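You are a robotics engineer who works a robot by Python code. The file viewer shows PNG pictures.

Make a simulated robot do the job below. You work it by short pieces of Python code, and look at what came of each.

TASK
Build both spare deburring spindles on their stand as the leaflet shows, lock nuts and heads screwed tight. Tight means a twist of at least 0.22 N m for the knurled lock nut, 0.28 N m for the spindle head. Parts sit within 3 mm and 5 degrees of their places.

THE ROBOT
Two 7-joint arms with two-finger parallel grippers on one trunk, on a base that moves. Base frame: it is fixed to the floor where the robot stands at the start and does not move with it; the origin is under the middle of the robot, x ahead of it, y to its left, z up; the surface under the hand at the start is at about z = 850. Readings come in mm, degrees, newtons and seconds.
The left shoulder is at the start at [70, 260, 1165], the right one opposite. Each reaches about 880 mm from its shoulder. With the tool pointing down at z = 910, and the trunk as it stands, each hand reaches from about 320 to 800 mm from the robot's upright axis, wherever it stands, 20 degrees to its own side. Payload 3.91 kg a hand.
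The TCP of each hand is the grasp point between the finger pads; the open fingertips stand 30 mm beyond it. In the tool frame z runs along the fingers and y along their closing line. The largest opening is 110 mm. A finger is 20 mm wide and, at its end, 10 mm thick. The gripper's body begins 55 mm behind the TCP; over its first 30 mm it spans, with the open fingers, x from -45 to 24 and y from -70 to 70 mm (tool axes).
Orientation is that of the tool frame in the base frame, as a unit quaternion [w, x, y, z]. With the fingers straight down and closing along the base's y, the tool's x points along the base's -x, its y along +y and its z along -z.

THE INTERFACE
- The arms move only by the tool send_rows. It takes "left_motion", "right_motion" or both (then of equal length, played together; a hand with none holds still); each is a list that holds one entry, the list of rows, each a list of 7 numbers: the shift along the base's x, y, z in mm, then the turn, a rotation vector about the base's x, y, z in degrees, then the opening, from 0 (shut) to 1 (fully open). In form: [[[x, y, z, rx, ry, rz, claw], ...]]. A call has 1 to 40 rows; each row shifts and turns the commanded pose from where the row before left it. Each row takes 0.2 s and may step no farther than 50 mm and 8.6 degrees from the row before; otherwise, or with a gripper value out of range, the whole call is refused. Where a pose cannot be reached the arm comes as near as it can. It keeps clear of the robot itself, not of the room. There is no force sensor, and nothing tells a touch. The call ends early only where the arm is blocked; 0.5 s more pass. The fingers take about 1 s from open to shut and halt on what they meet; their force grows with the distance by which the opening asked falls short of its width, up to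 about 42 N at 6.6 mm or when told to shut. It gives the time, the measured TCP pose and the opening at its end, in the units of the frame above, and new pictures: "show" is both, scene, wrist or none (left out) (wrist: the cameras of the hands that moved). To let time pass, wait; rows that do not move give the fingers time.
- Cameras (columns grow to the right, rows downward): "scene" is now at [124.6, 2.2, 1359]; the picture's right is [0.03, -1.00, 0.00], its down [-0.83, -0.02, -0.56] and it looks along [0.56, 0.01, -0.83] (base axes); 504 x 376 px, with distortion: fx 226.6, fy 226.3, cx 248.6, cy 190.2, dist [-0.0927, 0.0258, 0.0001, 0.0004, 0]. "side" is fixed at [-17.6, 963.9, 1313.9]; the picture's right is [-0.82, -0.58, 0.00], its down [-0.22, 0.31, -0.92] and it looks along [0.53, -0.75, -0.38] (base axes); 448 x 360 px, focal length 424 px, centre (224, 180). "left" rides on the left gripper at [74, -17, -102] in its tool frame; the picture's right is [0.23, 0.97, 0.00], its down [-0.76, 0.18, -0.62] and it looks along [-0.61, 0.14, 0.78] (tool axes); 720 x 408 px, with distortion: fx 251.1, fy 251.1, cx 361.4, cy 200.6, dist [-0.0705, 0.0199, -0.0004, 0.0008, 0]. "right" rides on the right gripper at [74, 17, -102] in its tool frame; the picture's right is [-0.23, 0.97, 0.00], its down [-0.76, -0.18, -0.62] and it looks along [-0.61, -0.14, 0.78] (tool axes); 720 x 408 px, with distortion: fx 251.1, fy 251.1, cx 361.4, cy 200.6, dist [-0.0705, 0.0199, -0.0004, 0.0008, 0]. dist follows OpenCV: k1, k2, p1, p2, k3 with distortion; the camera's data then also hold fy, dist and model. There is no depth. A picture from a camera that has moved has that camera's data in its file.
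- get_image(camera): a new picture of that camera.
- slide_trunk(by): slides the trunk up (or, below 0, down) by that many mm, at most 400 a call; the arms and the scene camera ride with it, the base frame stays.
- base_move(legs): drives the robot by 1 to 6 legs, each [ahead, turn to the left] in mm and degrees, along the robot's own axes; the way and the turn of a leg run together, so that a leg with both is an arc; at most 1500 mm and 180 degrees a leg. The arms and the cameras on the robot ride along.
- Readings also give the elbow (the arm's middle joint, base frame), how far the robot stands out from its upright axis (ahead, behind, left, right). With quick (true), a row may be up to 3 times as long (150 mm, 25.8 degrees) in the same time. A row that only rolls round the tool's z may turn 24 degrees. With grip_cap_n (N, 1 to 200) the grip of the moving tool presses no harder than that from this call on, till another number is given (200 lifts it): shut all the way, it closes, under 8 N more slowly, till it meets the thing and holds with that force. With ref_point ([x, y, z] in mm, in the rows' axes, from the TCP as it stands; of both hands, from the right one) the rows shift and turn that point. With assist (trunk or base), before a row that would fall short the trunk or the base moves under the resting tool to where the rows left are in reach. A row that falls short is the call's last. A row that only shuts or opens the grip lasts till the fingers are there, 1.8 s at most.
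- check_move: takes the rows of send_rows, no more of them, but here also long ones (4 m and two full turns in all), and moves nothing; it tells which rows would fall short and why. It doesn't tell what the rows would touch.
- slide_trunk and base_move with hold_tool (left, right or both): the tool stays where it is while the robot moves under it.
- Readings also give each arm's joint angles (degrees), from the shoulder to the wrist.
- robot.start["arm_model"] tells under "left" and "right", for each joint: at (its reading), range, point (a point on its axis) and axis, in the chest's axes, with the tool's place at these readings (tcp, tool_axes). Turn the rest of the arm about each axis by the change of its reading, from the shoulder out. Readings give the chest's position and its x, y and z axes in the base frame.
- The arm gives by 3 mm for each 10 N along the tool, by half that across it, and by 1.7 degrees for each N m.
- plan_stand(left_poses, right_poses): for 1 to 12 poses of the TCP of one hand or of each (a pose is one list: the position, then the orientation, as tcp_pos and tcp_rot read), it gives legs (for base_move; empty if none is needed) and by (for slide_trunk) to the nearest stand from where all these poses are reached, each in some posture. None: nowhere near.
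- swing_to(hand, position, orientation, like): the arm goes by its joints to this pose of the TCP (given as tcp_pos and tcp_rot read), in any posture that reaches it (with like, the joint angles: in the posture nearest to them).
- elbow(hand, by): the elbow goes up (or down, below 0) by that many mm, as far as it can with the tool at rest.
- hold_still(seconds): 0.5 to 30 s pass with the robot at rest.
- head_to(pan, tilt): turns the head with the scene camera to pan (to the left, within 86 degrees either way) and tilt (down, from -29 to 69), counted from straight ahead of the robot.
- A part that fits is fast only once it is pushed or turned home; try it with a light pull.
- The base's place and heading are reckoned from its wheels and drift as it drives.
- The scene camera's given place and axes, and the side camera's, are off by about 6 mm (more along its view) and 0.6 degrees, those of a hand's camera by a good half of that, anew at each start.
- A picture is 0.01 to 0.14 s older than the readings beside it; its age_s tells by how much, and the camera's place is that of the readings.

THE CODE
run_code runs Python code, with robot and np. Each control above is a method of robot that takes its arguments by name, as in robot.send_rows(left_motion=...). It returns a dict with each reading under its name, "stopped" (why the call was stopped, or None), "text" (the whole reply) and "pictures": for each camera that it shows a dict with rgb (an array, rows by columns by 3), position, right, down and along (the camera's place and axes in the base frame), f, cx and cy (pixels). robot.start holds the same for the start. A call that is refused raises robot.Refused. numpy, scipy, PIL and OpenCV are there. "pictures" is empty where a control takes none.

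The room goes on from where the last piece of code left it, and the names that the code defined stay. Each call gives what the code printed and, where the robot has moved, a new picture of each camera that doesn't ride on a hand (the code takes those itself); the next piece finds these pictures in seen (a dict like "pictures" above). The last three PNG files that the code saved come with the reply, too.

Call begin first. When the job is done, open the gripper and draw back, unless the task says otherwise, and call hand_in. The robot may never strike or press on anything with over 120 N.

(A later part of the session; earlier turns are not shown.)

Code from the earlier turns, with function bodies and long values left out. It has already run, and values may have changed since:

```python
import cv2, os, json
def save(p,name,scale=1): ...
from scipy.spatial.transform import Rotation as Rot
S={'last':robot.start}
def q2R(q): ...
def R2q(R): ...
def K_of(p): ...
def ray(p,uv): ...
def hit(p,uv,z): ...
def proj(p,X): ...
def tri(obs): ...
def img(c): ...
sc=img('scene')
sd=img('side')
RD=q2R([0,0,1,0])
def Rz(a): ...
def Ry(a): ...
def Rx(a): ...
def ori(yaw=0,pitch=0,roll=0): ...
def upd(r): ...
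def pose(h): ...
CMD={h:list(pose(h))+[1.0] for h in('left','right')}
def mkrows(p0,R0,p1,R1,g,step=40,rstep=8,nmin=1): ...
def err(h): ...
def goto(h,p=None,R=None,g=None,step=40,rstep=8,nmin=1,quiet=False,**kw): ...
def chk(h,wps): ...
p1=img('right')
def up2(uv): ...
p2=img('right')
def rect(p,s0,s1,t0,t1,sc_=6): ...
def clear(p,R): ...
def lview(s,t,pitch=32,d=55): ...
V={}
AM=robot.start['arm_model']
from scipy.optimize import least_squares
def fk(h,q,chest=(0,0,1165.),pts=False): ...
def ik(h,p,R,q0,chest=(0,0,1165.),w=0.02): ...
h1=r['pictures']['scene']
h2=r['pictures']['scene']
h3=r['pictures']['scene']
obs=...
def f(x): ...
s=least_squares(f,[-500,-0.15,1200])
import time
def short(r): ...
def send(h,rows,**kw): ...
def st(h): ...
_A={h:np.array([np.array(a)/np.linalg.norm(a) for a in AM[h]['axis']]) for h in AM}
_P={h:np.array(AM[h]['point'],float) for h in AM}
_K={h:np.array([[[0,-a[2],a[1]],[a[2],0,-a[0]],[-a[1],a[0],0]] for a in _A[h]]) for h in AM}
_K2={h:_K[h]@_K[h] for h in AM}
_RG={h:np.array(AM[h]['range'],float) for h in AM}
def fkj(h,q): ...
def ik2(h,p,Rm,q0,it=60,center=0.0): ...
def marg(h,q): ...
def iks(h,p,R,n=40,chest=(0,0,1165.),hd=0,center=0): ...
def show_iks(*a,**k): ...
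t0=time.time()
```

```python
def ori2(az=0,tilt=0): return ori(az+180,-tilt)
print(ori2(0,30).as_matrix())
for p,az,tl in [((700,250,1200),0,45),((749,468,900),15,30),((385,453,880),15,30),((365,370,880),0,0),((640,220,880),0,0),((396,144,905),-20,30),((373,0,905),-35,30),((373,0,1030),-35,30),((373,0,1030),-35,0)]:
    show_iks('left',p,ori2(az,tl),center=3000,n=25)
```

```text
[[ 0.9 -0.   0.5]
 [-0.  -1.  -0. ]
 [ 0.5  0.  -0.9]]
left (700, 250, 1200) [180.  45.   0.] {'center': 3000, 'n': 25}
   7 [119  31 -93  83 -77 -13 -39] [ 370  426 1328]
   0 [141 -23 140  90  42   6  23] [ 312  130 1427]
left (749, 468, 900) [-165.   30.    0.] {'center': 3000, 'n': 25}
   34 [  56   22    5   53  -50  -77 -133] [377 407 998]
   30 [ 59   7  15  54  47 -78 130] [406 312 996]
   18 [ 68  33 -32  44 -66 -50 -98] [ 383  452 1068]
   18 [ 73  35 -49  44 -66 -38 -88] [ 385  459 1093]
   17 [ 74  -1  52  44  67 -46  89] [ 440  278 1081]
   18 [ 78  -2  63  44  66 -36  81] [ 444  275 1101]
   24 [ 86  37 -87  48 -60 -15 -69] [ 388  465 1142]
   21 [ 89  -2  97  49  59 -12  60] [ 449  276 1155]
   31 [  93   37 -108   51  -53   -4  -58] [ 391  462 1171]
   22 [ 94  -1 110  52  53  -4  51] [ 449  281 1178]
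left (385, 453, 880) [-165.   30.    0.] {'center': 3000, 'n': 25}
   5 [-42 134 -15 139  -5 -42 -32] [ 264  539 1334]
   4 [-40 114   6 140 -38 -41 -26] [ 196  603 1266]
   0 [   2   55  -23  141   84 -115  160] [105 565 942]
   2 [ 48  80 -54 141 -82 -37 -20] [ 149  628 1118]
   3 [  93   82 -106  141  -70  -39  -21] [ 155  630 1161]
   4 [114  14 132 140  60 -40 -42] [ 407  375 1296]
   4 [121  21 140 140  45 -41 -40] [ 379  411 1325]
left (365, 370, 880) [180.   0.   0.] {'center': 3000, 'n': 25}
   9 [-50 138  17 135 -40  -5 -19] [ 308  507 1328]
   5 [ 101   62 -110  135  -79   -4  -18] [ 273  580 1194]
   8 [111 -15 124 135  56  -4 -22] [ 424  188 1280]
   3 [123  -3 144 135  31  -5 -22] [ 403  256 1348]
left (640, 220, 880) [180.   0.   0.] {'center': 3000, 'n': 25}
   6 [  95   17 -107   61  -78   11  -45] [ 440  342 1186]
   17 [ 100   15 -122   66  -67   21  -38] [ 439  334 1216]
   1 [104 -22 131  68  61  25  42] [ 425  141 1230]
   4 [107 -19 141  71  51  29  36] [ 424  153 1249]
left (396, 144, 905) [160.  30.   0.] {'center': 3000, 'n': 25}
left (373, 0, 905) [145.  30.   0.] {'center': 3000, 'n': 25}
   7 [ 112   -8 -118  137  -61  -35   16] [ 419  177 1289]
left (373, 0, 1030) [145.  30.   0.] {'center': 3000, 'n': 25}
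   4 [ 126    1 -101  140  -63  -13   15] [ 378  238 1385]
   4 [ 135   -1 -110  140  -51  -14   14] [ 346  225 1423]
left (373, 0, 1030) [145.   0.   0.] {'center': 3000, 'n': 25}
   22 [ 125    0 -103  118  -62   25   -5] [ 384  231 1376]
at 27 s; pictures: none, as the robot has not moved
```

```python
def H3(uv,z): return hit(h3,(uv[0]/2-0.25,uv[1]/2-0.25),z)
P0=dict(orA=H3((146,530),857),nutA=H3((200,553),861),brgL=H3((162,459),858),sprA=H3((213,463),875),houA=H3((262,455),905),headA=H3((223,420),885),spcA=H3((285,406),880),nutB=H3((364,385),861),houB=H3((235,321),905),
 brg1=H3((645,543),858),brg2=H3((786,646),858),brg3=H3((713,458),858),orB=H3((793,575),857),w1=H3((602,487),868),w2=H3((646,491),868),st1=H3((742,500),875),st2=H3((788,505),875),spcB=H3((803,470),880),rust=H3((587,594),858),headB=hit(sc,(737/2,275/2),885),shL=H3((365,469),987),shR=H3((499,490),987))
for k,v in P0.items(): print(k,v)
def wall_d(P): return (P[...,1]+411.1+0.161*P[...,0])/1.013
def score(h,p,R,chest,hd,seeds):
    best=(-99,None,None)
    H=Rz(hd);pc=H.inv().apply(np.array(p,float)-chest);Rm=(H.inv()*R).as_matrix()
    for q0 in seeds:
        q,e,P=ik2(h,pc,Rm,q0,center=3000,it=40)
        if e<1:
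            P=H.apply(P)+chest;m=marg(h,q);w=wall_d(P[3:6]).min()-75
            s=min(m,w/3)
            if s>best[0]:best=(s,q,w)
    return best
seeds=[[110,10,-105,110,-60,0,0],[70,40,-70,110,-50,-50,0],[110,0,120,110,55,0,0]]
poses=[('right','brg2',880,0,0),('right','brg2',880,-20,30),('right','brg1',880,0,30),('right','orB',880,0,0),('right','spcB',890,0,0),('right','headB',890,0,0),('right','shR',905,35,30),('right','shL',905,45,30),('right','shR',1030,0,0),('left','shL',905,-20,30),('left','shR',905,-35,30),('left','shL',1030,0,0),('left','nutA',880,0,0),('left','nutB',880,0,0),('left','houB',920,15,30)]
for chest,hd in [((0,0,1165),0),((0,0,1350),0),((-100,0,1165),0),((-100,0,1300),0),((-100,120,1250),-9),((-50,120,1330),-9)]:
    print(chest,hd,[ (n,int(score(h,np.r_[P0[n][:2],z],ori2(az,tl),np.array(chest,float),hd,seeds)[0])) for h,n,z,az,tl in poses])
```

```text
orA [384.3 447.  857. ]
nutA [355.3 358.5 861. ]
brgL [492.7 481.9 858. ]
sprA [476.1 388.2 875. ]
houA [469.3 304.  905. ]
headA [544.1 398.8 885. ]
spcA [576.5 317.5 880. ]
nutB [639.2 214.5 861. ]
houB [752.8 460.8 905. ]
brg1 [ 375.5 -176.9  858. ]
brg2 [ 256.  -303.7  858. ]
brg3 [ 498.9 -301.5  858. ]
orB [ 331.4 -345.1  857. ]
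w1 [ 448.1 -134.   868. ]
w2 [ 441.5 -190.1  868. ]
st1 [ 421.8 -308.3  875. ]
st2 [ 413.2 -366.1  875. ]
spcB [ 461.8 -406.9  880. ]
rust [316.2 -98.9 858. ]
headB [ 653.1 -356.7  885. ]
shL [395.2 135.9 987. ]
shR [371.7  -0.9 987. ]
(0, 0, 1165) 0 [('brg2', -99), ('brg2', -99), ('brg1', -99), ('orB', 1), ('spcB', 0), ('headB', 14), ('shR', 6), ('shL', 7), ('shR', 22), ('shL', -99), ('shR', 7), ('shL', 14), ('nutA', 6), ('nutB', 16), ('houB', 29)]
(0, 0, 1350) 0 [('brg2', 2), ('brg2', 0), ('brg1', 0), ('orB', 7), ('spcB', 0), ('headB', 21), ('shR', 22), ('shL', 17), ('shR', 18), ('shL', 20), ('shR', 22), ('shL', 18), ('nutA', 25), ('nutB', 24), ('houB', 24)]
(-100, 0, 1165) 0 [('brg2', 0), ('brg2', -99), ('brg1', 10), ('orB', 1), ('spcB', -1), ('headB', -99), ('shR', 23), ('shL', 15), ('shR', 21), ('shL', 16), ('shR', 24), ('shL', 20), ('nutA', 11), ('nutB', -99), ('houB', -99)]
(-100, 0, 1300) 0 [('brg2', 0), ('brg2', -99), ('brg1', 0), ('orB', 3), ('spcB', 0), ('headB', -99), ('shR', 29), ('shL', 17), ('shR', 19), ('shL', 28), ('shR', 29), ('shL', 22), ('nutA', 22), ('nutB', -99), ('houB', -99)]
(-100, 120, 1250) -9 [('brg2', 6), ('brg2', 1), ('brg1', -11), ('orB', 10), ('spcB', 0), ('headB', -99), ('shR', 23), ('shL', 25), ('shR', 24), ('shL', 20), ('shR', 20), ('shL', 23), ('nutA', 18), ('nutB', -99), ('houB', 12)]
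(-50, 120, 1330) -9 [('brg2', 9), ('brg2', 0), ('brg1', -16), ('orB', 11), ('spcB', -1), ('headB', -99), ('shR', 20), ('shL', 27), ('shR', 23), ('shL', 14), ('shR', 19), ('shL', 23), ('nutA', 22), ('nutB', 11), ('houB', 36)]
at 27 s; pictures: none, as the robot has not moved
```

```python
def show_iks(*a,**k):
    print(a[0],np.round(a[1]),np.round((a[2]*RD.inv()).as_euler('ZYX',degrees=True)),k.get('chest'))
    for m,q,P in iks(*a,**k): print('  ',round(m),np.round(q).astype(int),np.round(P[3]).astype(int),'wall',int(wall_d(P[3])))
for cz in(1350,1420):
  for n,z,az,tl in [('brg2',880,0,0),('brg1',880,0,30),('brg1',880,60,30),('brg3',880,0,30),('orB',880,0,0),('spcB',890,0,0),('st2',890,0,0)]:
    show_iks('right',np.r_[P0[n][:2],z],ori2(az,tl),center=3000,n=25,chest=(0,0,cz))
```

```text
right [ 256. -304.  880.] [180.   0.   0.] (0, 0, 1350)
   4 [ -20   -7   15  133   -4 -111  167] [ -32 -221  986] wall 182
   4 [ -18  -13   22  133  -12 -111  167] [ -20 -189  988] wall 216
   4 [ -12   34  -36  133   60 -111  167] [  25 -458 1029] wall -42
   8 [ 52  52 -98 133 -76 -43 -13] [ 272 -538 1189] wall -82
   11 [  59   51 -108  133  -70  -43  -13] [ 290 -535 1207] wall -75
   11 [  65   49 -117  133  -64  -43  -13] [ 306 -529 1223] wall -67
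   3 [ 78 -20 139 133  53 -43 -13] [ 419 -151 1250] wall 323
right [ 376. -177.  880.] [180.  30.   0.] (0, 0, 1350)
   0 [-13 -23 -11 123  71 -64 104] [  23 -109 1005] wall 301
   4 [-11 -14 -20 123  80 -66 108] [  29 -157  987] wall 255
   21 [  3  23 -31 123 -62 -86 -80] [ 112 -395  997] wall 34
   20 [  4  27 -38 124 -49 -86 -86] [ 119 -416 1007] wall 14
   20 [  7  31 -46 124 -34 -85 -93] [ 130 -437 1019] wall -4
   20 [  10   35  -56  124  -15  -85 -102] [ 146 -455 1033] wall -20
   20 [  16   37  -69  124    6  -85 -113] [ 170 -467 1048] wall -28
   20 [  21   38  -78  124   20  -85 -119] [ 188 -470 1056] wall -28
   4 [  72   12 -131  123  -80  -66   33] [ 419 -317 1213] wall 159
right [ 376. -177.  880.] [-120.   30.    0.] (0, 0, 1350)
   4 [  -6  -19    7  120   44 -105   67] [  64 -141  989] wall 276
   8 [  -6  -15    2  119   52 -106   65] [  64 -162  983] wall 255
   24 [  41   49  -82  120  -39  -37 -111] [ 250 -527 1149] wall -74
   24 [  53   49 -100  120  -29  -36 -109] [ 283 -526 1183] wall -68
   24 [  62   47 -114  120  -21  -35 -106] [ 311 -518 1210] wall -55
   0 [ 82 -17 147 118  71 -42 -81] [ 430 -165 1275] wall 311
right [ 499. -301.  880.] [180.  30.   0.] (0, 0, 1350)
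   13 [  3 -10  14 109  11 -80 152] [ 117 -204  977] wall 223
   12 [  4 -11  13 108  21 -79 143] [ 123 -195  980] wall 233
   27 [   4    9   10  106  -57  -75 -129] [ 129 -327  981] wall 103
   9 [  6 -14  14 108  38 -79 124] [ 140 -174  987] wall 256
   7 [  8 -16  15 107  44 -78 116] [ 150 -164  991] wall 267
   4 [ 11 -19  19 106  53 -76 103] [ 166 -146 1001] wall 288
   32 [ 26  44 -46 107 -52 -57 -76] [ 213 -510 1102] wall -63
   36 [ 35  48 -62 107 -48 -54 -69] [ 239 -524 1136] wall -73
   37 [ 45  50 -78 107 -43 -52 -62] [ 265 -531 1168] wall -76
   36 [ 57  50 -95 108 -38 -50 -56] [ 293 -530 1202] wall -70
   36 [  67   48 -110  108  -33  -48  -50] [ 318 -522 1231] wall -59
right [ 331. -345.  880.] [180.   0.   0.] (0, 0, 1350)
   0 [  -9   13   -2  122   30 -115  156] [  42 -343  980] wall 73
   1 [  -7   -3   19  122   -2 -114  162] [  53 -248  971] wall 169
   1 [  -4   -9   27  122  -14 -114  165] [  68 -215  973] wall 204
   7 [ 47  57 -80 120 -77 -32 -33] [ 246 -559 1195] wall -107
   17 [ 60  56 -99 120 -67 -31 -31] [ 271 -559 1229] wall -102
   22 [  67   55 -109  121  -62  -30  -30] [ 285 -556 1247] wall -97
   23 [  74   53 -121  121  -55  -29  -29] [ 304 -548 1269] wall -86
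   5 [ 80 -18 130 121  55 -29  -7] [ 428 -165 1269] wall 310
right [ 462. -407.  890.] [180.   0.   0.] (0, 0, 1350)
   2 [  12   10   10   98   19 -113  150] [ 177 -331  992] wall 107
   2 [  13    5   20   99    0 -113  160] [ 183 -302  990] wall 136
   9 [ 57  53 -79  92 -75 -19 -56] [ 285 -545 1220] wall -87
   17 [ 67  53 -95  93 -67 -15 -53] [ 299 -546 1251] wall -85
   8 [ 73 -15 105  92  71 -17  13] [ 425 -190 1236] wall 285
   24 [  75   52 -108   94  -60  -11  -50] [ 312 -543 1274] wall -80
   29 [  80   51 -118   95  -55   -9  -47] [ 323 -537 1293] wall -73
   12 [ 83 -11 122  95  57 -10   7] [ 441 -213 1286] wall 265
   11 [ 90  -5 136  96  44  -5   1] [ 449 -246 1326] wall 234
right [ 413. -366.  890.] [180.   0.   0.] (0, 0, 1350)
   0 [   4    4   13  110    7 -115  160] [ 128 -294  976] wall 135
   17 [ 67  54 -98 106 -67 -20 -41] [ 296 -548 1247] wall -87
   2 [ 77 -21 114 106  65 -20   6] [ 422 -153 1255] wall 321
   28 [  79   51 -118  107  -56  -17  -37] [ 321 -538 1287] wall -74
   5 [ 82 -18 123 107  58 -17   4] [ 431 -168 1281] wall 308
   6 [ 91  -9 141 109  40 -13  -3] [ 447 -218 1335] wall 261
right [ 256. -304.  880.] [180.   0.   0.] (0, 0, 1420)
   6 [-23  -4  11 121   2 -98 166] [ -48 -237 1060] wall 164
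   14 [ -17   20  -26  119   66 -101  145] [  -8 -379 1068] wall 30
   9 [ 24  50 -69 118 -75 -49 -37] [ 189 -533 1184] wall -90
   24 [  54   49 -114  120  -51  -44  -30] [ 281 -527 1251] wall -70
   0 [ 68 -23 137 120  46 -44   2] [ 392 -132 1265] wall 337
right [ 376. -177.  880.] [180.  30.   0.] (0, 0, 1420)
   6 [-19 -17  -6 112  32 -58 143] [ -19 -145 1069] wall 259
   32 [  13   34  -75  112   29  -73 -131] [ 152 -447 1099] wall -11
   32 [  26   37  -88  112   11  -74 -102] [ 211 -466 1133] wall -20
   32 [ 37  37 -98 112  -7 -75 -77] [ 258 -464 1161] wall -11
   32 [  45   35 -106  112  -20  -74  -57] [ 296 -452 1182] wall 7
   32 [  51   32 -112  112  -28  -73  -44] [ 322 -437 1197] wall 25
   30 [  54   30 -117  112  -32  -72  -36] [ 339 -424 1208] wall 41
   20 [  61   24 -127  111  -39  -71  -19] [ 373 -391 1231] wall 79
right [ 376. -177.  880.] [-120.   30.    0.] (0, 0, 1420)
   0 [  1 -23  16 103  78 -97  25] [ 109 -120 1069] wall 304
   36 [  32   46  -81  108  -28  -33 -126] [ 227 -511 1182] wall -62
   36 [  41   46  -94  108  -22  -32 -122] [ 256 -511 1204] wall -58
   33 [  54   44 -114  108  -12  -31 -116] [ 299 -501 1236] wall -41
   0 [ 73 -17 147 105  64 -44 -70] [ 414 -165 1291] wall 308
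right [ 499. -301.  880.] [180.  30.   0.] (0, 0, 1420)
   35 [   2   20  -11   96  -27  -61 -137] [ 112 -387 1064] wall 41
   44 [   4   25  -17   96  -28  -60 -128] [ 123 -413 1076] wall 17
   4 [  6 -19  28  97  10 -67 138] [ 133 -152 1061] wall 276
   48 [  15   39  -41   96  -29  -55 -103] [ 173 -480 1128] wall -40
   48 [ 41  47 -83  96 -24 -48 -76] [ 257 -514 1209] wall -60
   37 [  58   44 -110   97  -19  -46  -62] [ 310 -505 1256] wall -42
   1 [ 75 -22 140  97  22 -47  27] [ 410 -137 1304] wall 335
right [ 331. -345.  880.] [180.   0.   0.] (0, 0, 1420)
   14 [ -10    1   10  111   16 -101  155] [  32 -274 1042] wall 140
   13 [ -10   -1   15  111    7 -101  159] [  34 -259 1042] wall 155
   12 [  -9   10   -4  109   44 -103  142] [  39 -321 1046] wall 95
   11 [  -8   13  -10  109   55 -104  137] [  47 -341 1050] wall 76
   1 [  -7   -8   28  111  -20 -101  171] [  51 -221 1043] wall 196
   0 [   2  -16   48  108  -57 -104 -172] [ 102 -180 1050] wall 244
   9 [ 26  51 -59 106 -75 -40 -51] [ 198 -537 1194] wall -93
   15 [ 34  53 -71 107 -69 -38 -49] [ 218 -544 1215] wall -96
   32 [  57   52 -108  109  -52  -32  -41] [ 279 -542 1275] wall -84
   28 [  64   50 -119  109  -46  -30  -39] [ 300 -534 1292] wall -73
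   1 [ 66 -22 122 108  56 -33   7] [ 393 -142 1259] wall 327
   4 [ 77 -12 143 110  39 -29   0] [ 429 -201 1312] wall 276
right [ 462. -407.  890.] [180.   0.   0.] (0, 0, 1420)
   15 [  11    6   14   88   17 -100  149] [ 171 -307 1057] wall 130
   13 [  13   10    3   84   49 -102  126] [ 184 -326 1064] wall 113
   12 [  14   11   -1   82   59 -103  120] [ 190 -332 1067] wall 108
   7 [  17    1   38   84  -52 -102 -165] [ 201 -285 1065] wall 156
   7 [ 38  45 -53  78 -77 -32 -73] [ 258 -513 1207] wall -59
   7 [ 55 -15  85  78  77 -32  32] [ 376 -193 1206] wall 274
   27 [ 61  49 -99  83 -57 -15 -59] [ 306 -525 1285] wall -64
   32 [  67   48 -109   84  -52  -12  -56] [ 318 -522 1302] wall -58
   9 [ 81  -4 138  86  41  -6   7] [ 440 -258 1336] wall 221
right [ 413. -366.  890.] [180.   0.   0.] (0, 0, 1420)
   11 [   3    8    2   98   36 -104  143] [ 120 -314 1047] wall 114
   9 [   5   12   -7   96   55 -106  132] [ 130 -337 1053] wall 94
   8 [ 37  48 -61  93 -76 -33 -59] [ 245 -523 1209] wall -71
   13 [ 42  49 -71  93 -71 -30 -56] [ 257 -529 1228] wall -75
   22 [ 54  50 -91  95 -62 -24 -51] [ 284 -532 1264] wall -74
   30 [  64   49 -107   96  -54  -21  -47] [ 307 -527 1292] wall -66
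   31 [  69   48 -116   97  -49  -19  -45] [ 321 -522 1307] wall -58
   5 [ 71 -18 120  96  56 -21  14] [ 413 -169 1285] wall 304
at 27 s; pictures: none, as the robot has not moved
```

```python
def sc2(h,p,R,chest,hd):
    H=Rz(hd);pc=H.inv().apply(np.array(p,float)-chest);Rm=(H.inv()*R).as_matrix()
    best=(-99,-99)
    for q0 in [[70,30,-110,100,-50,-20,0]]:
        q,e,P=ik2(h,pc,Rm,q0,center=3000,it=50)
        if e<1:
            P=H.apply(P)+chest; best=(int(marg(h,q)),int(wall_d(P[3]))-75) if h=='right' else (int(marg(h,q)),)
    return best
poses=[('right','brg2',880,-30,0),('right','brg2',880,-50,30),('right','brg1',880,-20,30),('right','orB',880,-30,0),('right','spcB',890,-40,0),('right','spcB',890,-40,30),('right','st2',890,0,0),('right','headB',890,0,0),('right','headB',890,-30,30),('right','shR',905,0,30),('right','shL',905,20,30),('right','shR',1030,0,0),('right','shL',1030,0,0),('left','shL',905,-40,30),('left','shR',905,-50,30),('left','shL',1030,0,0),('left','shR',1030,0,0),('left','nutA',880,0,0),('left','brgL',880,0,30),('left','nutB',880,0,0),('left','houB',920,0,30)]
print([p[1] for p in poses])
for chest,hd in [((0,150,1350),0),((0,200,1350),0),((0,250,1350),0),((0,200,1350),-9),((30,250,1350),-9),((30,200,1400),-9),((30,200,1350),-20)]:
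    print(chest,hd,' '.join('%s%s'%(n,sc2(h,np.r_[P0[n][:2],z],ori2(az,tl),np.array(chest,float),hd)) for h,n,z,az,tl in poses))
r=upd(robot.head_to(pan=85,tilt=55)); save(r['pictures']['scene'],'a.png',2); h4=r['pictures']['scene']
r=upd(robot.head_to(pan=10,tilt=68)); save(r['pictures']['scene'],'b.png',2); h5=r['pictures']['scene']
```

```text
['brg2', 'brg2', 'brg1', 'orB', 'spcB', 'spcB', 'st2', 'headB', 'headB', 'shR', 'shL', 'shR', 'shL', 'shL', 'shR', 'shL', 'shR', 'nutA', 'brgL', 'nutB', 'houB']
(0, 150, 1350) 0 brg2(21, -112) brg2(5, -65) brg1(19, 17) orB(30, -100) spcB(26, -51) spcB(46, -84) st2(27, -72) headB(-99, -99) headB(44, 37) shR(0, 320) shL(8, 309) shR(12, 205) shL(20, 334) shL(28,) shR(14,) shL(16,) shR(-99, -99) nutA(22,) brgL(35,) nutB(0,) houB(42,)
(0, 200, 1350) 0 brg2(27, -75) brg2(17, -74) brg1(20, -13) orB(31, -61) spcB(27, -3) spcB(48, -46) st2(28, -31) headB(-99, -99) headB(47, 79) shR(0, 282) shL(13, 307) shR(10, 193) shL(22, 338) shL(24,) shR(7,) shL(9,) shR(-99, -99) nutA(20,) brgL(35,) nutB(-99, -99) houB(41,)
(0, 250, 1350) 0 brg2(34, -33) brg2(22, -34) brg1(23, 7) orB(33, -17) spcB(27, 55) spcB(48, -2) st2(28, 16) headB(-99, -99) headB(40, 131) shR(13, 176) shL(21, 284) shR(9, 180) shL(20, 336) shL(17,) shR(1,) shL(2,) shR(-99, -99) nutA(19,) brgL(35,) nutB(-99, -99) houB(35,)
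(0, 200, 1350) -9 brg2(28, -78) brg2(20, -75) brg1(25, -8) orB(27, -60) spcB(25, 18) spcB(46, -42) st2(26, -21) headB(-99, -99) headB(31, 123) shR(8, 188) shL(21, 264) shR(19, 186) shL(18, 323) shL(22,) shR(14,) shL(18,) shR(0,) nutA(20,) brgL(28,) nutB(18,) houB(43,)
(30, 250, 1350) -9 brg2(32, -42) brg2(22, -45) brg1(24, 1) orB(29, -23) spcB(26, 54) spcB(48, -8) st2(27, 12) headB(-99, -99) headB(35, 137) shR(15, 170) shL(22, 271) shR(11, 184) shL(22, 333) shL(15,) shR(5,) shL(10,) shR(-99, -99) nutA(17,) brgL(24,) nutB(14,) houB(40,)
(30, 200, 1400) -9 brg2(36, -73) brg2(26, -72) brg1(29, -12) orB(34, -55) spcB(30, 16) spcB(48, -37) st2(31, -20) headB(-99, -99) headB(34, 117) shR(21, 130) shL(30, 225) shR(17, 193) shL(18, 332) shL(31,) shR(15,) shL(16,) shR(0,) nutA(22,) brgL(32,) nutB(20,) houB(46,)
(30, 200, 1350) -20 brg2(25, -76) brg2(23, -74) brg1(29, -6) orB(25, -54) spcB(25, 38) spcB(43, -36) st2(25, -10) headB(-99, -99) headB(13, 180) shR(12, 162) shL(21, 240) shR(22, 185) shL(7, 322) shL(1,) shR(16,) shL(19,) shR(8,) nutA(10,) brgL(19,) nutB(23,) houB(44,)
at 31 s; pictures: scene, side, a.png, b.png
```

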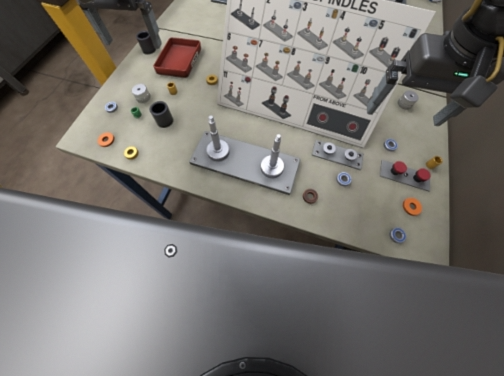

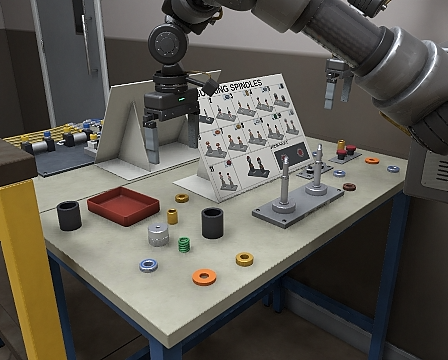

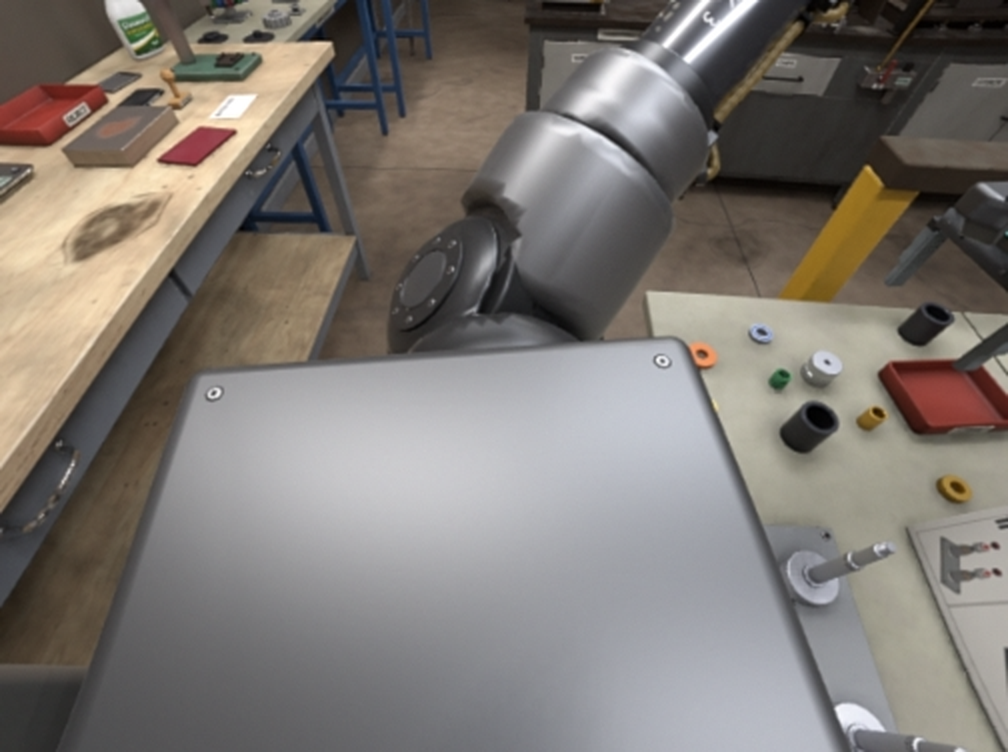

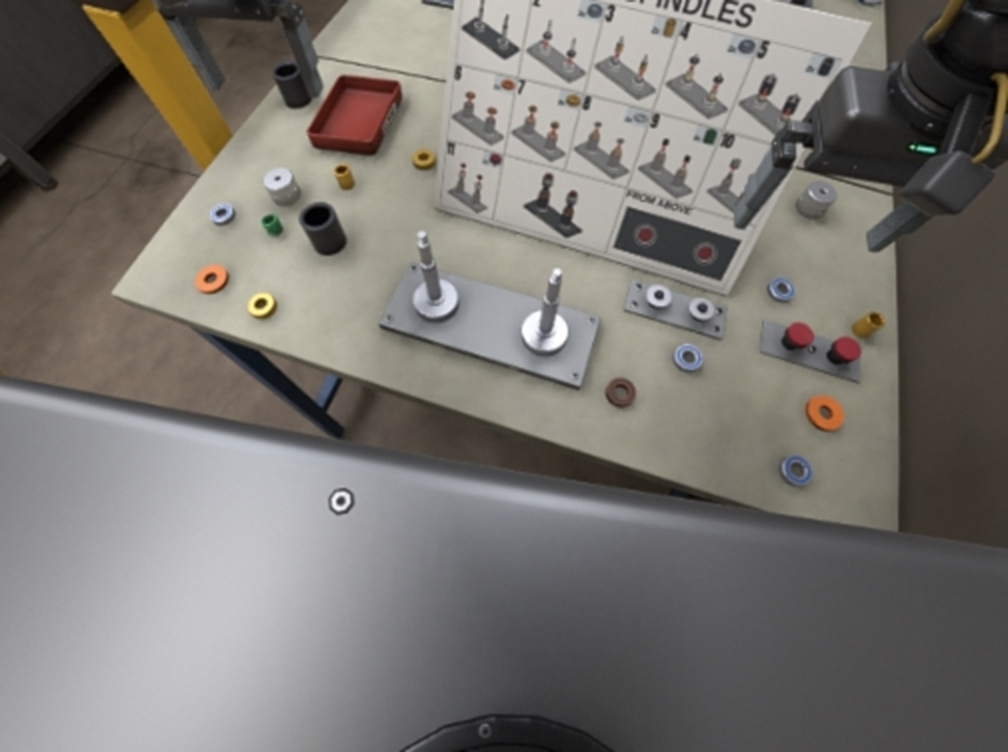

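```python
print('foot',hit(h4,(365/2,278/2),0))
for z in(750,850,900): print(z,hit(h4,(333/2,45/2),z),hit(h4,(2/2,505/2),z))
print('table leg',hit(h5,(338/2,435/2),0),hit(sc,(310/2,568/2),0),hit(sc,(645/2,637/2),0))
for z in (200,300,400): print('base',z,[hit(sc,(u/2,v/2),z) for u,v in[(410,645),(497,606),(587,648)]])
print('post',tri([(h4,(868/2,166/2)),(h2,(484/2,243/2))]),tri([(V['l1'],up2((232,187))),(h4,(868/2,166/2))]))
poses=[('brg2',880,-90,30),('brg1',880,-60,30),('brg3',880,-60,30),('orB',880,-70,30),('spcB',890,-70,30),('st2',890,-70,30),('st2',890,-70,0),('w2',890,-60,0),('headB',890,-55,30),('shR',905,-70,30),('shR',1050,-70,30),('shL',905,-70,30),('shL',1050,-70,30),('shR',1030,0,0),('shL',1030,0,0)]
for chest,hd in [((0,0,1250),-25),((0,0,1350),-25),((0,0,1250),-35),((0,0,1350),-35),((0,0,1420),-35),((0,0,1250),-45),((0,0,1350),-45)]:
    print(chest,hd,' '.join('%s:%s'%(n,sc2('left',np.r_[P0[n][:2],z],ori2(az,tl),np.array(chest,float),hd)[0]) for n,z,az,tl in poses))
```

```text
foot [-395.6 1622.1    0. ]
750 [-401.5 2128.1  750. ] [-657.4  339.   750. ]
850 [-326.5 1792.1  850. ] [-540.5  295.8  850. ]
900 [-289.  1624.1  900. ] [-482.1  274.2  900. ]
table leg [376.6 556.8   0. ] [373.2 551.2   0. ] [ 220.8 -392.8    0. ]
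base 200 [array([178.8, 201.3, 200. ]), array([268.6,   6.4, 200. ]), array([ 183.2, -199.3,  200. ])]
base 300 [array([174.1, 184.2, 300. ]), array([256.2,   6. , 300. ]), array([ 178.1, -181.9,  300. ])]
base 400 [array([169.4, 167. , 400. ]), array([243.8,   5.6, 400. ]), array([ 173.1, -164.6,  400. ])]
post (array([ 167.2,  151.2, 1302.2]), [47.800016217132395, 40.23327480852681]) (array([ 659.9,  646.1, 1033.6]), [5.406410950159106, 2.1309695322279145])
(0, 0, 1250) -25 brg2:11 brg1:23 brg3:24 orB:9 spcB:8 st2:13 st2:-99 w2:21 headB:5 shR:-99 shR:-99 shL:-99 shL:-99 shR:0 shL:-99
(0, 0, 1350) -25 brg2:16 brg1:33 brg3:23 orB:12 spcB:4 st2:13 st2:-99 w2:20 headB:-99 shR:12 shR:-99 shL:11 shL:-99 shR:5 shL:-99
(0, 0, 1250) -35 brg2:18 brg1:15 brg3:31 orB:18 spcB:22 st2:25 st2:6 w2:22 headB:29 shR:-99 shR:-99 shL:-99 shL:-99 shR:-99 shL:-99
(0, 0, 1350) -35 brg2:25 brg1:30 brg3:36 orB:22 spcB:20 st2:25 st2:1 w2:22 headB:22 shR:8 shR:-99 shL:8 shL:-99 shR:-99 shL:-99
(0, 0, 1420) -35 brg2:26 brg1:40 brg3:34 orB:22 spcB:16 st2:23 st2:-99 w2:24 headB:-99 shR:20 shR:-99 shL:21 shL:-99 shR:5 shL:-99
(0, 0, 1250) -45 brg2:24 brg1:6 brg3:29 orB:22 spcB:32 st2:28 st2:19 w2:21 headB:36 shR:-99 shR:-99 shL:-99 shL:-99 shR:-99 shL:-99
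(0, 0, 1350) -45 brg2:33 brg1:23 brg3:42 orB:31 spcB:34 st2:37 st2:19 w2:23 headB:42 shR:3 shR:-99 shL:7 shL:-99 shR:-99 shL:-99
at 31 s; pictures: none, as the robot has not moved
```

```python
def jpath(h,q0,q1,chest,n=9):
    for s in np.linspace(0,1,n):
        q=np.array(q0)*(1-s)+np.array(q1)*s;T,R,P,_=fkj(h,q);P=P+chest;T=T+chest
        print(np.round(s,2),'tcp',np.round(T),'elb',np.round(P[3]),'wr',np.round(P[5]),'wall',int(wall_d(P[3])),int(wall_d(T)),'z',np.round(R[:,2],1))
qr=S['last']['right_joint angles'];ql=S['last']['left_joint angles']
ch=np.array([0,0,1350.])
jpath('right',qr,[160,-8,-110,85,0,0,-100],ch)
show_iks('left',(450,400,1300),ori2(90,0),center=3000,n=25,chest=(0,0,1350))
show_iks('left',(400,400,1150),ori2(90,0),center=3000,n=25,chest=(0,0,1350))
```

```text
0.0 tcp [ 418. -212. 1263.] elb [ 253. -356. 1669.] wr [ 404. -211. 1453.] wall 95 263 z [ 0.1 -0.  -1. ]
0.12 tcp [ 459. -150. 1298.] elb [ 249. -333. 1677.] wr [ 415. -170. 1482.] wall 116 330 z [ 0.2  0.1 -1. ]
0.25 tcp [ 486.  -84. 1339.] elb [ 245. -311. 1683.] wr [ 419. -127. 1512.] wall 137 400 z [ 0.4  0.2 -0.9]
0.38 tcp [ 500.  -14. 1386.] elb [ 241. -289. 1688.] wr [ 416.  -83. 1542.] wall 159 471 z [ 0.4  0.4 -0.8]
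0.5 tcp [ 499.   57. 1437.] elb [ 235. -266. 1692.] wr [ 406.  -39. 1572.] wall 180 540 z [ 0.5  0.5 -0.7]
0.62 tcp [ 484.  125. 1489.] elb [ 229. -244. 1695.] wr [ 390.    3. 1600.] wall 201 606 z [ 0.5  0.6 -0.6]
0.75 tcp [ 456.  188. 1542.] elb [ 222. -222. 1696.] wr [ 368.   43. 1627.] wall 221 664 z [ 0.5  0.8 -0.4]
0.88 tcp [ 417.  245. 1595.] elb [ 214. -200. 1696.] wr [ 341.   80. 1652.] wall 242 713 z [ 0.4  0.9 -0.3]
1.0 tcp [ 369.  292. 1645.] elb [ 206. -179. 1695.] wr [ 311.  114. 1675.] wall 261 752 z [ 0.3  0.9 -0.2]
left [ 450  400 1300] [-90.   0.   0.] (0, 0, 1350)
   0 [-21 147  17 113 -51  40  57] [ 211  460 1640] wall 893
   5 [131 -18 105 111  74  36  87] [ 354  172 1587] wall 631
   7 [137 -16 114 112  64  38  85] [ 333  181 1612] wall 637
   0 [ 145   48 -130  110  -84   33   51] [ 241  527 1558] wall 964
left [ 400  400 1150] [-90.   0.   0.] (0, 0, 1350)
   13 [-35 134  20 128 -50  13  64] [ 250  526 1553] wall 964
   0 [ 118   63 -113  128  -84   11   63] [ 251  583 1434] wall 1021
   7 [119 -16 114 128  61  13  70] [ 401  185 1519] wall 652
   11 [126 -12 125 128  49  13  70] [ 384  207 1557] wall 671
   6 [136  -3 141 129  28  14  68] [ 350  263 1607] wall 720
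at 31 s; pictures: none, as the robot has not moved
```

```python
def sync(h): CMD[h][0],CMD[h][1]=pose(h)
qs=[163,-8,-92,65,0,0,-100]
jpath('right',qr,qs,ch,5)
r=upd(robot.slide_trunk(by=185)); print(r['stopped'],r['chest position']); sync('left');sync('right');st('left');st('right')
def swingq(h,q):
    r=S['last'];A=np.array(r['chest axes']).T;T,R,P,_=fkj(h,q)
    p=A@T+r['chest position'];Rq=Rot.from_matrix(A@R)
    r=upd(robot.swing_to(hand=h,position=[float(x) for x in p],orientation=R2q(Rq),like=[float(x) for x in q]))
    CMD[h][0]=p;CMD[h][1]=Rq;print(r['stopped'],short(r));st(h);return r
swingq('right',(np.array(qr)+qs)/2)
```

```text
0.0 tcp [ 418. -212. 1263.] elb [ 253. -356. 1669.] wr [ 404. -211. 1453.] wall 95 263 z [ 0.1 -0.  -1. ]
0.25 tcp [ 501.  -47. 1385.] elb [ 240. -309. 1686.] wr [ 421. -106. 1547.] wall 138 439 z [ 0.4  0.3 -0.9]
0.5 tcp [ 485.  120. 1546.] elb [ 222. -264. 1698.] wr [ 385.   -6. 1647.] wall 180 601 z [ 0.5  0.7 -0.5]
0.75 tcp [ 385.  243. 1715.] elb [ 202. -219. 1704.] wr [ 311.   69. 1739.] wall 221 706 z [ 0.4  0.9 -0.1]
1.0 tcp [ 245.  291. 1868.] elb [ 179. -177. 1704.] wr [ 223.  110. 1816.] wall 259 732 z [0.1 1.  0.3]
None [1.2, -0.3, 1348.8]
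left t 33.7 p [ 544.6  350.1 1246.1] err [0. 0. 0.] [0. 0. 0.] gap 110.1 J [-47 146  44  95 -69  33 143] elb [ 323  450 1554] cz 1348.8
right t 33.7 p [ 418.7 -211.4 1262.1] err [0. 0. 0.] [0. 0. 0.] gap 110.0 J [ 154   17 -147  130  -33   28 -173] elb [ 251 -357 1669] cz 1348.8
None []
right t 36.0 p [ 486.4  120.5 1543.8] err [ 0.1  0.7 -0.9] [-0.   0.1  0.2] gap 110.0 J [ 158    5 -118   97  -18   14 -137] elb [ 227 -266 1696] cz 1349.3
at 36 s; pictures: scene, side
```

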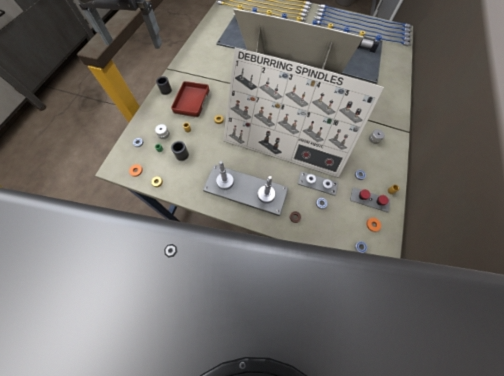

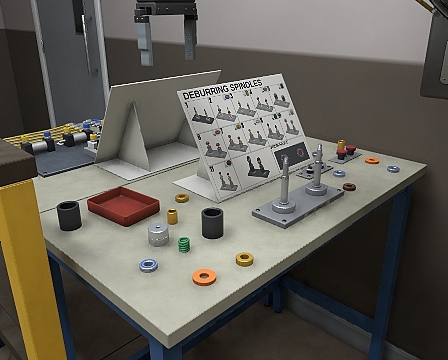

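```python
def ikc(h,p,R,q0=None,center=3000):
    r=S['last'];A=np.array(r['chest axes']).T
    q0=r[h+'_joint angles'] if q0 is None else q0
    q,e,P=ik2(h,A.T@(np.array(p,float)-r['chest position']),A.T@R.as_matrix(),q0,center=center)
    return q,e,P@A.T+r['chest position']
q,e,P=ikc('right',(790,-30,1370),ori2(20,50),[120,0,-110,60,-50,0,0]);print(q,e,P[3])
jpath('right',S['last']['right_joint angles'],q,ch,5)
```

```text
[ 116.2    2.1 -108.2   51.4  -49.9    3.5  -52.1] 0.044170928599099026 [ 415.5 -244.8 1507.9]
0.0 tcp [ 485.  120. 1545.] elb [ 227. -266. 1696.] wr [ 386.   -7. 1646.] wall 179 601 z [ 0.5  0.7 -0.5]
0.25 tcp [ 575.  108. 1544.] elb [ 286. -261. 1662.] wr [ 459.  -11. 1636.] wall 193 603 z [ 0.6  0.6 -0.5]
0.5 tcp [ 661.   77. 1515.] elb [ 338. -256. 1619.] wr [ 531.  -25. 1608.] wall 207 587 z [ 0.7  0.5 -0.5]
0.75 tcp [ 736.   30. 1457.] elb [ 381. -250. 1567.] wr [ 598.  -49. 1560.] wall 219 552 z [ 0.7  0.4 -0.5]
1.0 tcp [ 789.  -30. 1371.] elb [ 414. -245. 1509.] wr [ 652.  -80. 1493.] wall 229 501 z [ 0.7  0.3 -0.6]
at 36 s; pictures: none, as the robot has not moved
```

```python
swingq('right',q)
V['top']=img('right'); save(V['top'],'a.png',2)
```

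```text
None []
right t 38.8 p [ 790.7  -29.8 1369.7] err [ 0.7  0.2 -0.3] [ 0.   0.3 -0. ] gap 110.0 J [ 116    2 -108   51  -50    4  -52] elb [ 415 -244 1509] cz 1349.5
at 39 s; pictures: scene, side, a.png
```

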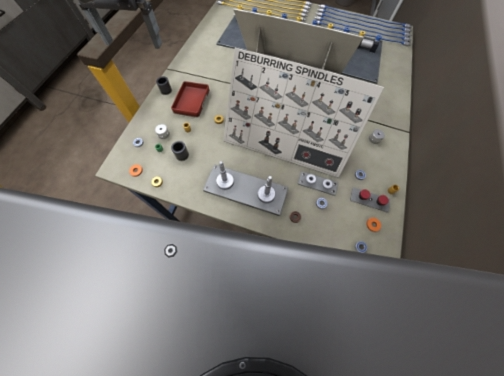

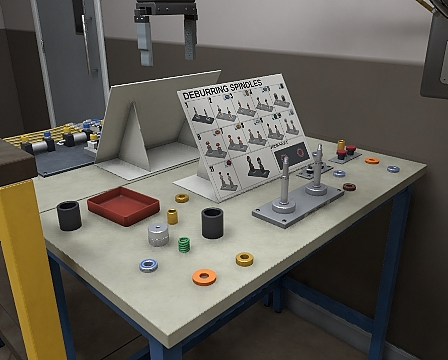

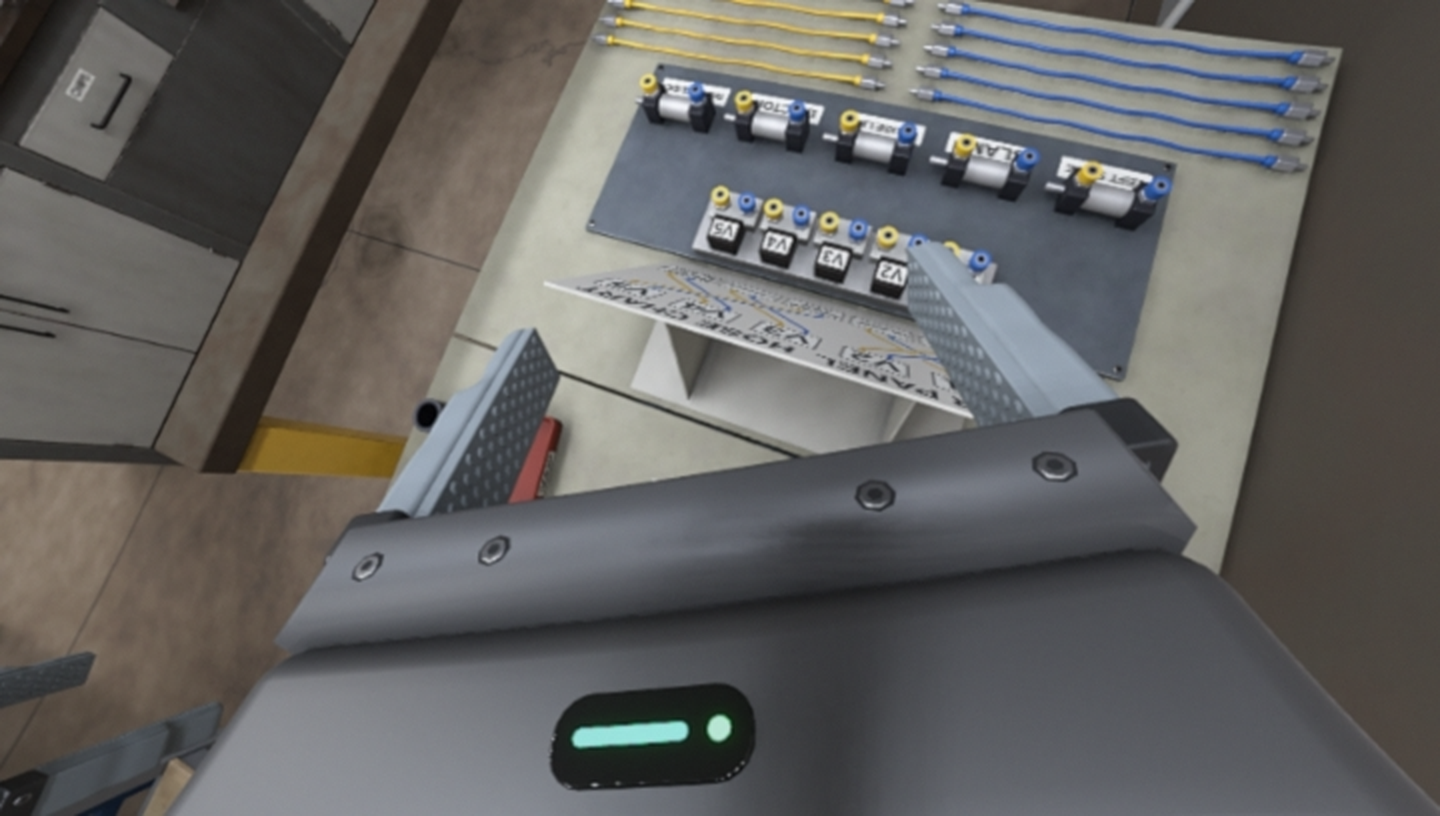

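```python
print(chk('right',[((700,-80,1250),ori2(10,22))]))
goto('right',(700,-80,1250),ori2(10,22),step=25)
V['top2']=img('right'); save(V['top2'],'a.png',2)
```

```text
every row is in reach
right t 40.7 p [ 699.8  -79.5 1249.3] err [-0.2  0.5 -0.7] [0.1 0.1 0.1] gap 110.0 J [ 112    4 -108   60  -71   11  -41] elb [ 426 -258 1488] cz 1349.5
at 41 s; pictures: scene, side, a.png
```

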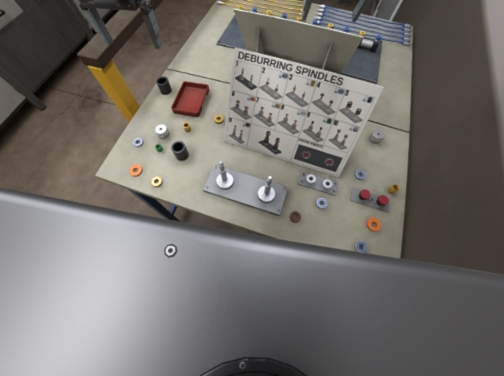

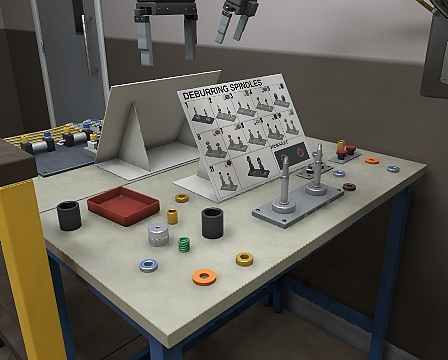

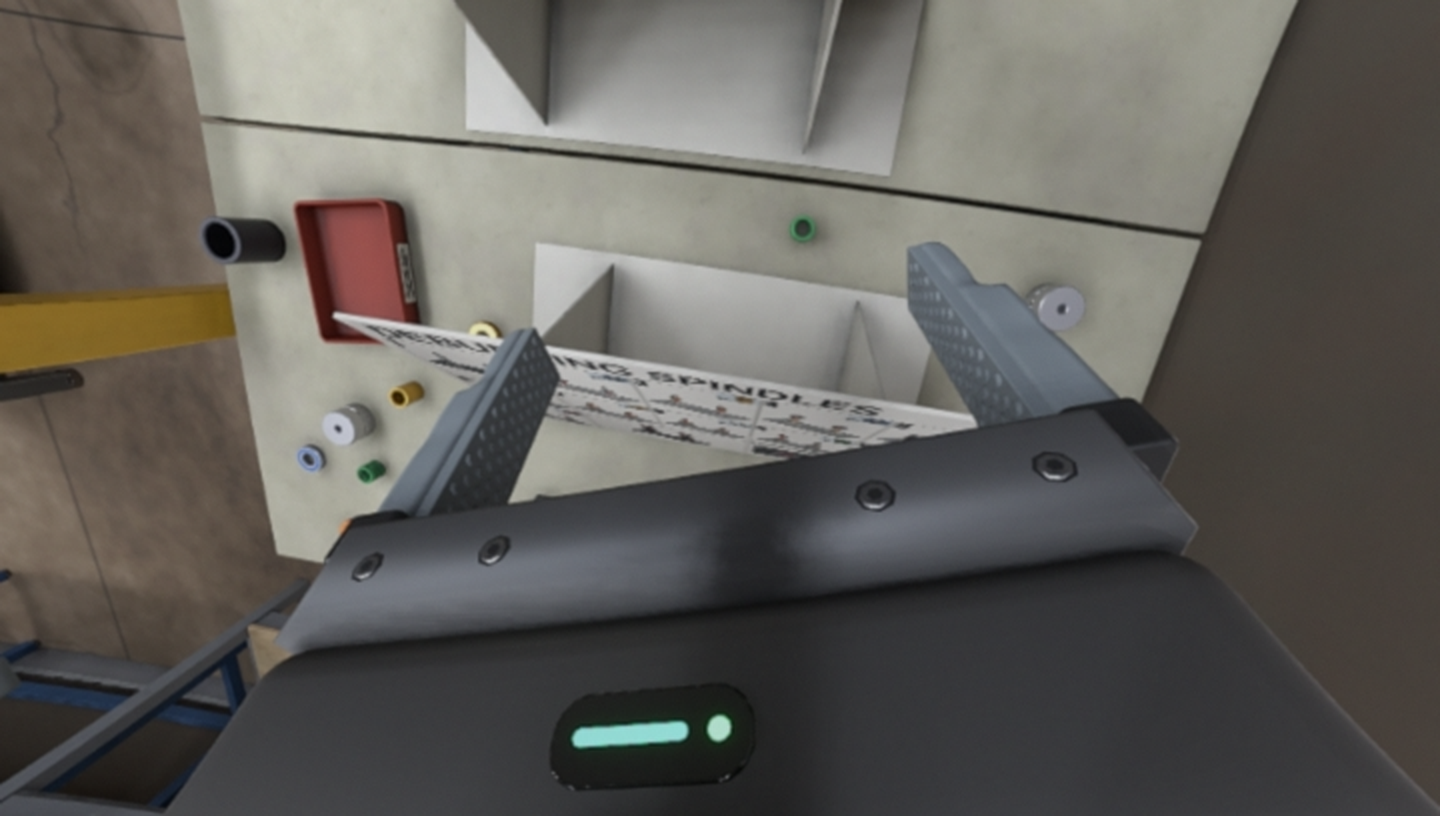

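```python
def u2(uv): return (uv[0]/2-0.25,uv[1]/2-0.25)
t2=V['top2'];t1=V['top']
P0['sprB']=hit(t2,u2((803,229)),875);print(P0['sprB'])
print('leaf TL',tri([(t2,u2((335,316))),(h3,u2((382,223))),(h2,u2((795,207)))]))
print('leaf TR',tri([(h3,u2((709,251))),(p1,up2((1026,363))),(h1,u2((248,157)))]))
for n,uv in dict(bL=(537,243),bR=(905,297),gusL=(612,265),gusR=(857,300),nbL=(467,130),nbR=(890,175),ngL=(546,124),ngR=(806,152),gapL=(203,119),gapR=(1200,238)).items(): print(n,hit(t2,u2(uv),851))
print('n TL',tri([(t1,u2((545,285))),(h3,u2((377,171))),(h2,u2((810,152))),(sd,(332/3,260/3))]))
print('n TR',tri([(h3,u2((636,184))),(h1,u2((139,121))),(sd,(662/3,211/3))]))
print('rail',tri([(t1,u2((203,472))),(h4,u2((880,138)))]),tri([(t1,u2((157,447))),(h4,u2((880,138)))]))
```

```text
[ 750.5 -123.2  875. ]
leaf TL (array([ 707.2,  156. , 1105. ]), [5.823767880085191, 1.1161684527890516, 1.5632843552316331])
leaf TR (array([ 621. , -251.9, 1106.8]), [1.3724672242421025, 3.732201410437045, 2.0003156600813226])
bL [750.1 148.4 851. ]
bR [ 683.  -226.5  851. ]
gusL [724.1  70.1 851. ]
gusR [ 681.  -178.9  851. ]
nbL [863.4 208.2 851. ]
nbR [ 797.9 -206.6  851. ]
ngL [862.1 124.4 851. ]
ngR [ 821.4 -127.5  851. ]
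gapL [898.6 510.  851. ]
gapR [ 734. -504.  851.]
n TL (array([ 899.9,  201.4, 1105.6]), [3.607528654800557, 0.8908717166716303, 1.6808002172665475, 1.2734573734552683])
n TR (array([ 828.1, -210. , 1109.1]), [0.32009597719597005, 0.6534662823926048, 0.42388922564360637])
rail (array([ 648.2,  639.5, 1059.6]), [8.295050366892967, 5.343686878272726]) (array([ 669.2,  672.2, 1066.2]), [4.480924798040918, 2.777200357550554])
at 41 s; pictures: none, as the robot has not moved
```

```python
goto('right',(700,-60,1380),ori2(15,40),step=30)
qm=[150,0,-110,80,-20,10,-80]
jpath('right',S['last']['right_joint angles'],qm,ch,4)
swingq('right',qm)
swingq('right',qs)
print(S['last']['stands out'])
```

```text
right t 43.0 p [ 700.1  -60.3 1380.4] err [ 0.1 -0.3  0.4] [-0.1  0.1  0. ] gap 110.0 J [ 123    9 -103   71  -66    3  -38] elb [ 390 -286 1550] cz 1349.0
0.0 tcp [ 699.  -60. 1381.] elb [ 391. -289. 1550.] wr [ 581.  -92. 1527.] wall 183 457 z [ 0.6  0.2 -0.8]
0.33 tcp [ 672.   29. 1477.] elb [ 357. -269. 1598.] wr [ 539.  -45. 1590.] wall 196 541 z [ 0.7  0.4 -0.6]
0.67 tcp [ 611.  112. 1560.] elb [ 316. -250. 1639.] wr [ 484.   -2. 1643.] wall 208 613 z [ 0.7  0.6 -0.4]
1.0 tcp [ 523.  183. 1620.] elb [ 268. -231. 1673.] wr [ 419.   37. 1682.] wall 220 669 z [ 0.5  0.8 -0.3]
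None []
right t 44.6 p [ 523.2  184.  1618.1] err [-1.   0.7 -0.4] [-0.2  0.1  0. ] gap 110.0 J [ 149    0 -108   80  -22   10  -81] elb [ 269 -234 1673] cz 1350.0
None []
right t 46.6 p [ 240.1  293.5 1867.5] err [-4.3  2.3 -0.1] [ 0.  -0.  -0.2] gap 110.0 J [ 163   -8  -91   65   -1    0 -100] elb [ 177 -178 1706] cz 1350.0
[599.0, 284.0, 538.0, 324.0]
at 47 s; pictures: scene, side
```

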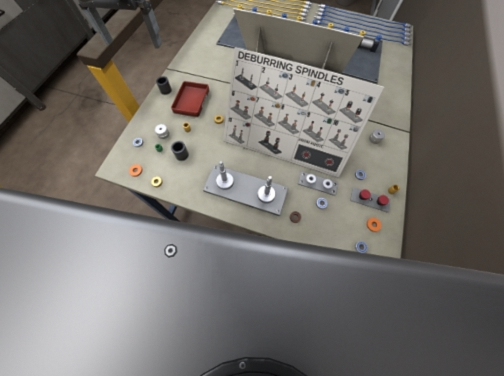

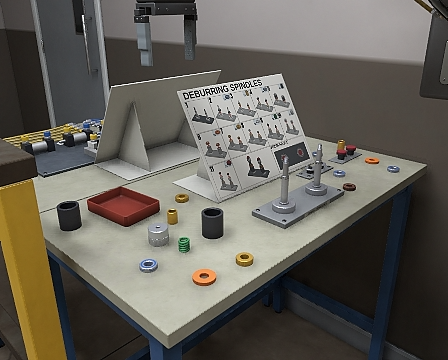

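```python
ql=S['last']['left_joint angles']
qa=[-40,92,40,105,-50,20,90];qb=[100,88,-100,105,-50,20,30]
qc,e,P=ikc('left',(440,250,1130),ori2(0,15),[100,30,-110,110,-60,10,0]);print(qc,e)
jpath('left',ql,qa,ch,4);jpath('left',qa,qb,ch,4);jpath('left',qb,qc,ch,5)
```

```text
[ 116.5   36.8 -118.9  136.2  -68.    -8.9    5.3] 0.03658148460432374
0.0 tcp [ 545.  349. 1246.] elb [ 324.  454. 1555.] wr [ 545.  349. 1436.] wall 904 837 z [-0.  0. -1.]
0.33 tcp [ 530.  418. 1226.] elb [ 262.  545. 1511.] wr [ 506.  457. 1411.] wall 985 902 z [ 0.1 -0.2 -1. ]
0.67 tcp [ 507.  468. 1196.] elb [ 187.  609. 1444.] wr [ 451.  539. 1363.] wall 1036 948 z [ 0.3 -0.4 -0.9]
1.0 tcp [ 481.  499. 1160.] elb [ 109.  637. 1360.] wr [ 389.  590. 1300.] wall 1052 974 z [ 0.5 -0.5 -0.7]
0.0 tcp [ 481.  499. 1160.] elb [ 109.  637. 1360.] wr [ 389.  590. 1300.] wall 1052 974 z [ 0.5 -0.5 -0.7]
0.33 tcp [ 475.  506. 1157.] elb [ 100.  638. 1355.] wr [ 381.  596. 1295.] wall 1051 980 z [ 0.5 -0.5 -0.7]
0.67 tcp [ 477.  498. 1152.] elb [ 104.  638. 1348.] wr [ 384.  592. 1288.] wall 1052 973 z [ 0.5 -0.5 -0.7]
1.0 tcp [ 483.  490. 1156.] elb [ 114.  637. 1352.] wr [ 392.  585. 1293.] wall 1052 966 z [ 0.5 -0.5 -0.7]
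0.0 tcp [ 483.  490. 1156.] elb [ 114.  637. 1352.] wr [ 392.  585. 1293.] wall 1052 966 z [ 0.5 -0.5 -0.7]
0.25 tcp [ 493.  392. 1143.] elb [ 194.  618. 1373.] wr [ 433.  480. 1300.] wall 1046 870 z [ 0.3 -0.5 -0.8]
0.5 tcp [ 481.  318. 1134.] elb [ 264.  582. 1403.] wr [ 440.  384. 1308.] wall 1022 796 z [ 0.2 -0.3 -0.9]
0.75 tcp [ 460.  272. 1129.] elb [ 321.  530. 1440.] wr [ 423.  306. 1312.] wall 979 747 z [ 0.2 -0.2 -1. ]
1.0 tcp [ 441.  250. 1130.] elb [ 362.  465. 1479.] wr [ 391.  250. 1314.] wall 922 722 z [ 0.3  0.  -1. ]
at 47 s; pictures: none, as the robot has not moved
```

```python
swingq('left',qa);swingq('left',qb)
if S['last']['left_joint angles'][0]>50: swingq('left',qc)
upd(robot.head_to(pan=0,tilt=50))
V['l2']=img('left'); save(V['l2'],'a.png',2)
```

```text
None []
left t 49.1 p [ 480.7  499.6 1160.1] err [0.6 0.8 0. ] [ 0.1 -0.2 -0. ] gap 110.1 J [-36  92  36 105 -50  20  90] elb [ 109  637 1356] cz 1348.3
None []
left t 54.3 p [ 482.   488.8 1152.5] err [-0.2 -0.6 -1.2] [0.1 0.  0.2] gap 110.1 J [-56  92  56 106 -49  20  31] elb [ 110  635 1352] cz 1343.3
at 55 s; pictures: scene, side, a.png
```

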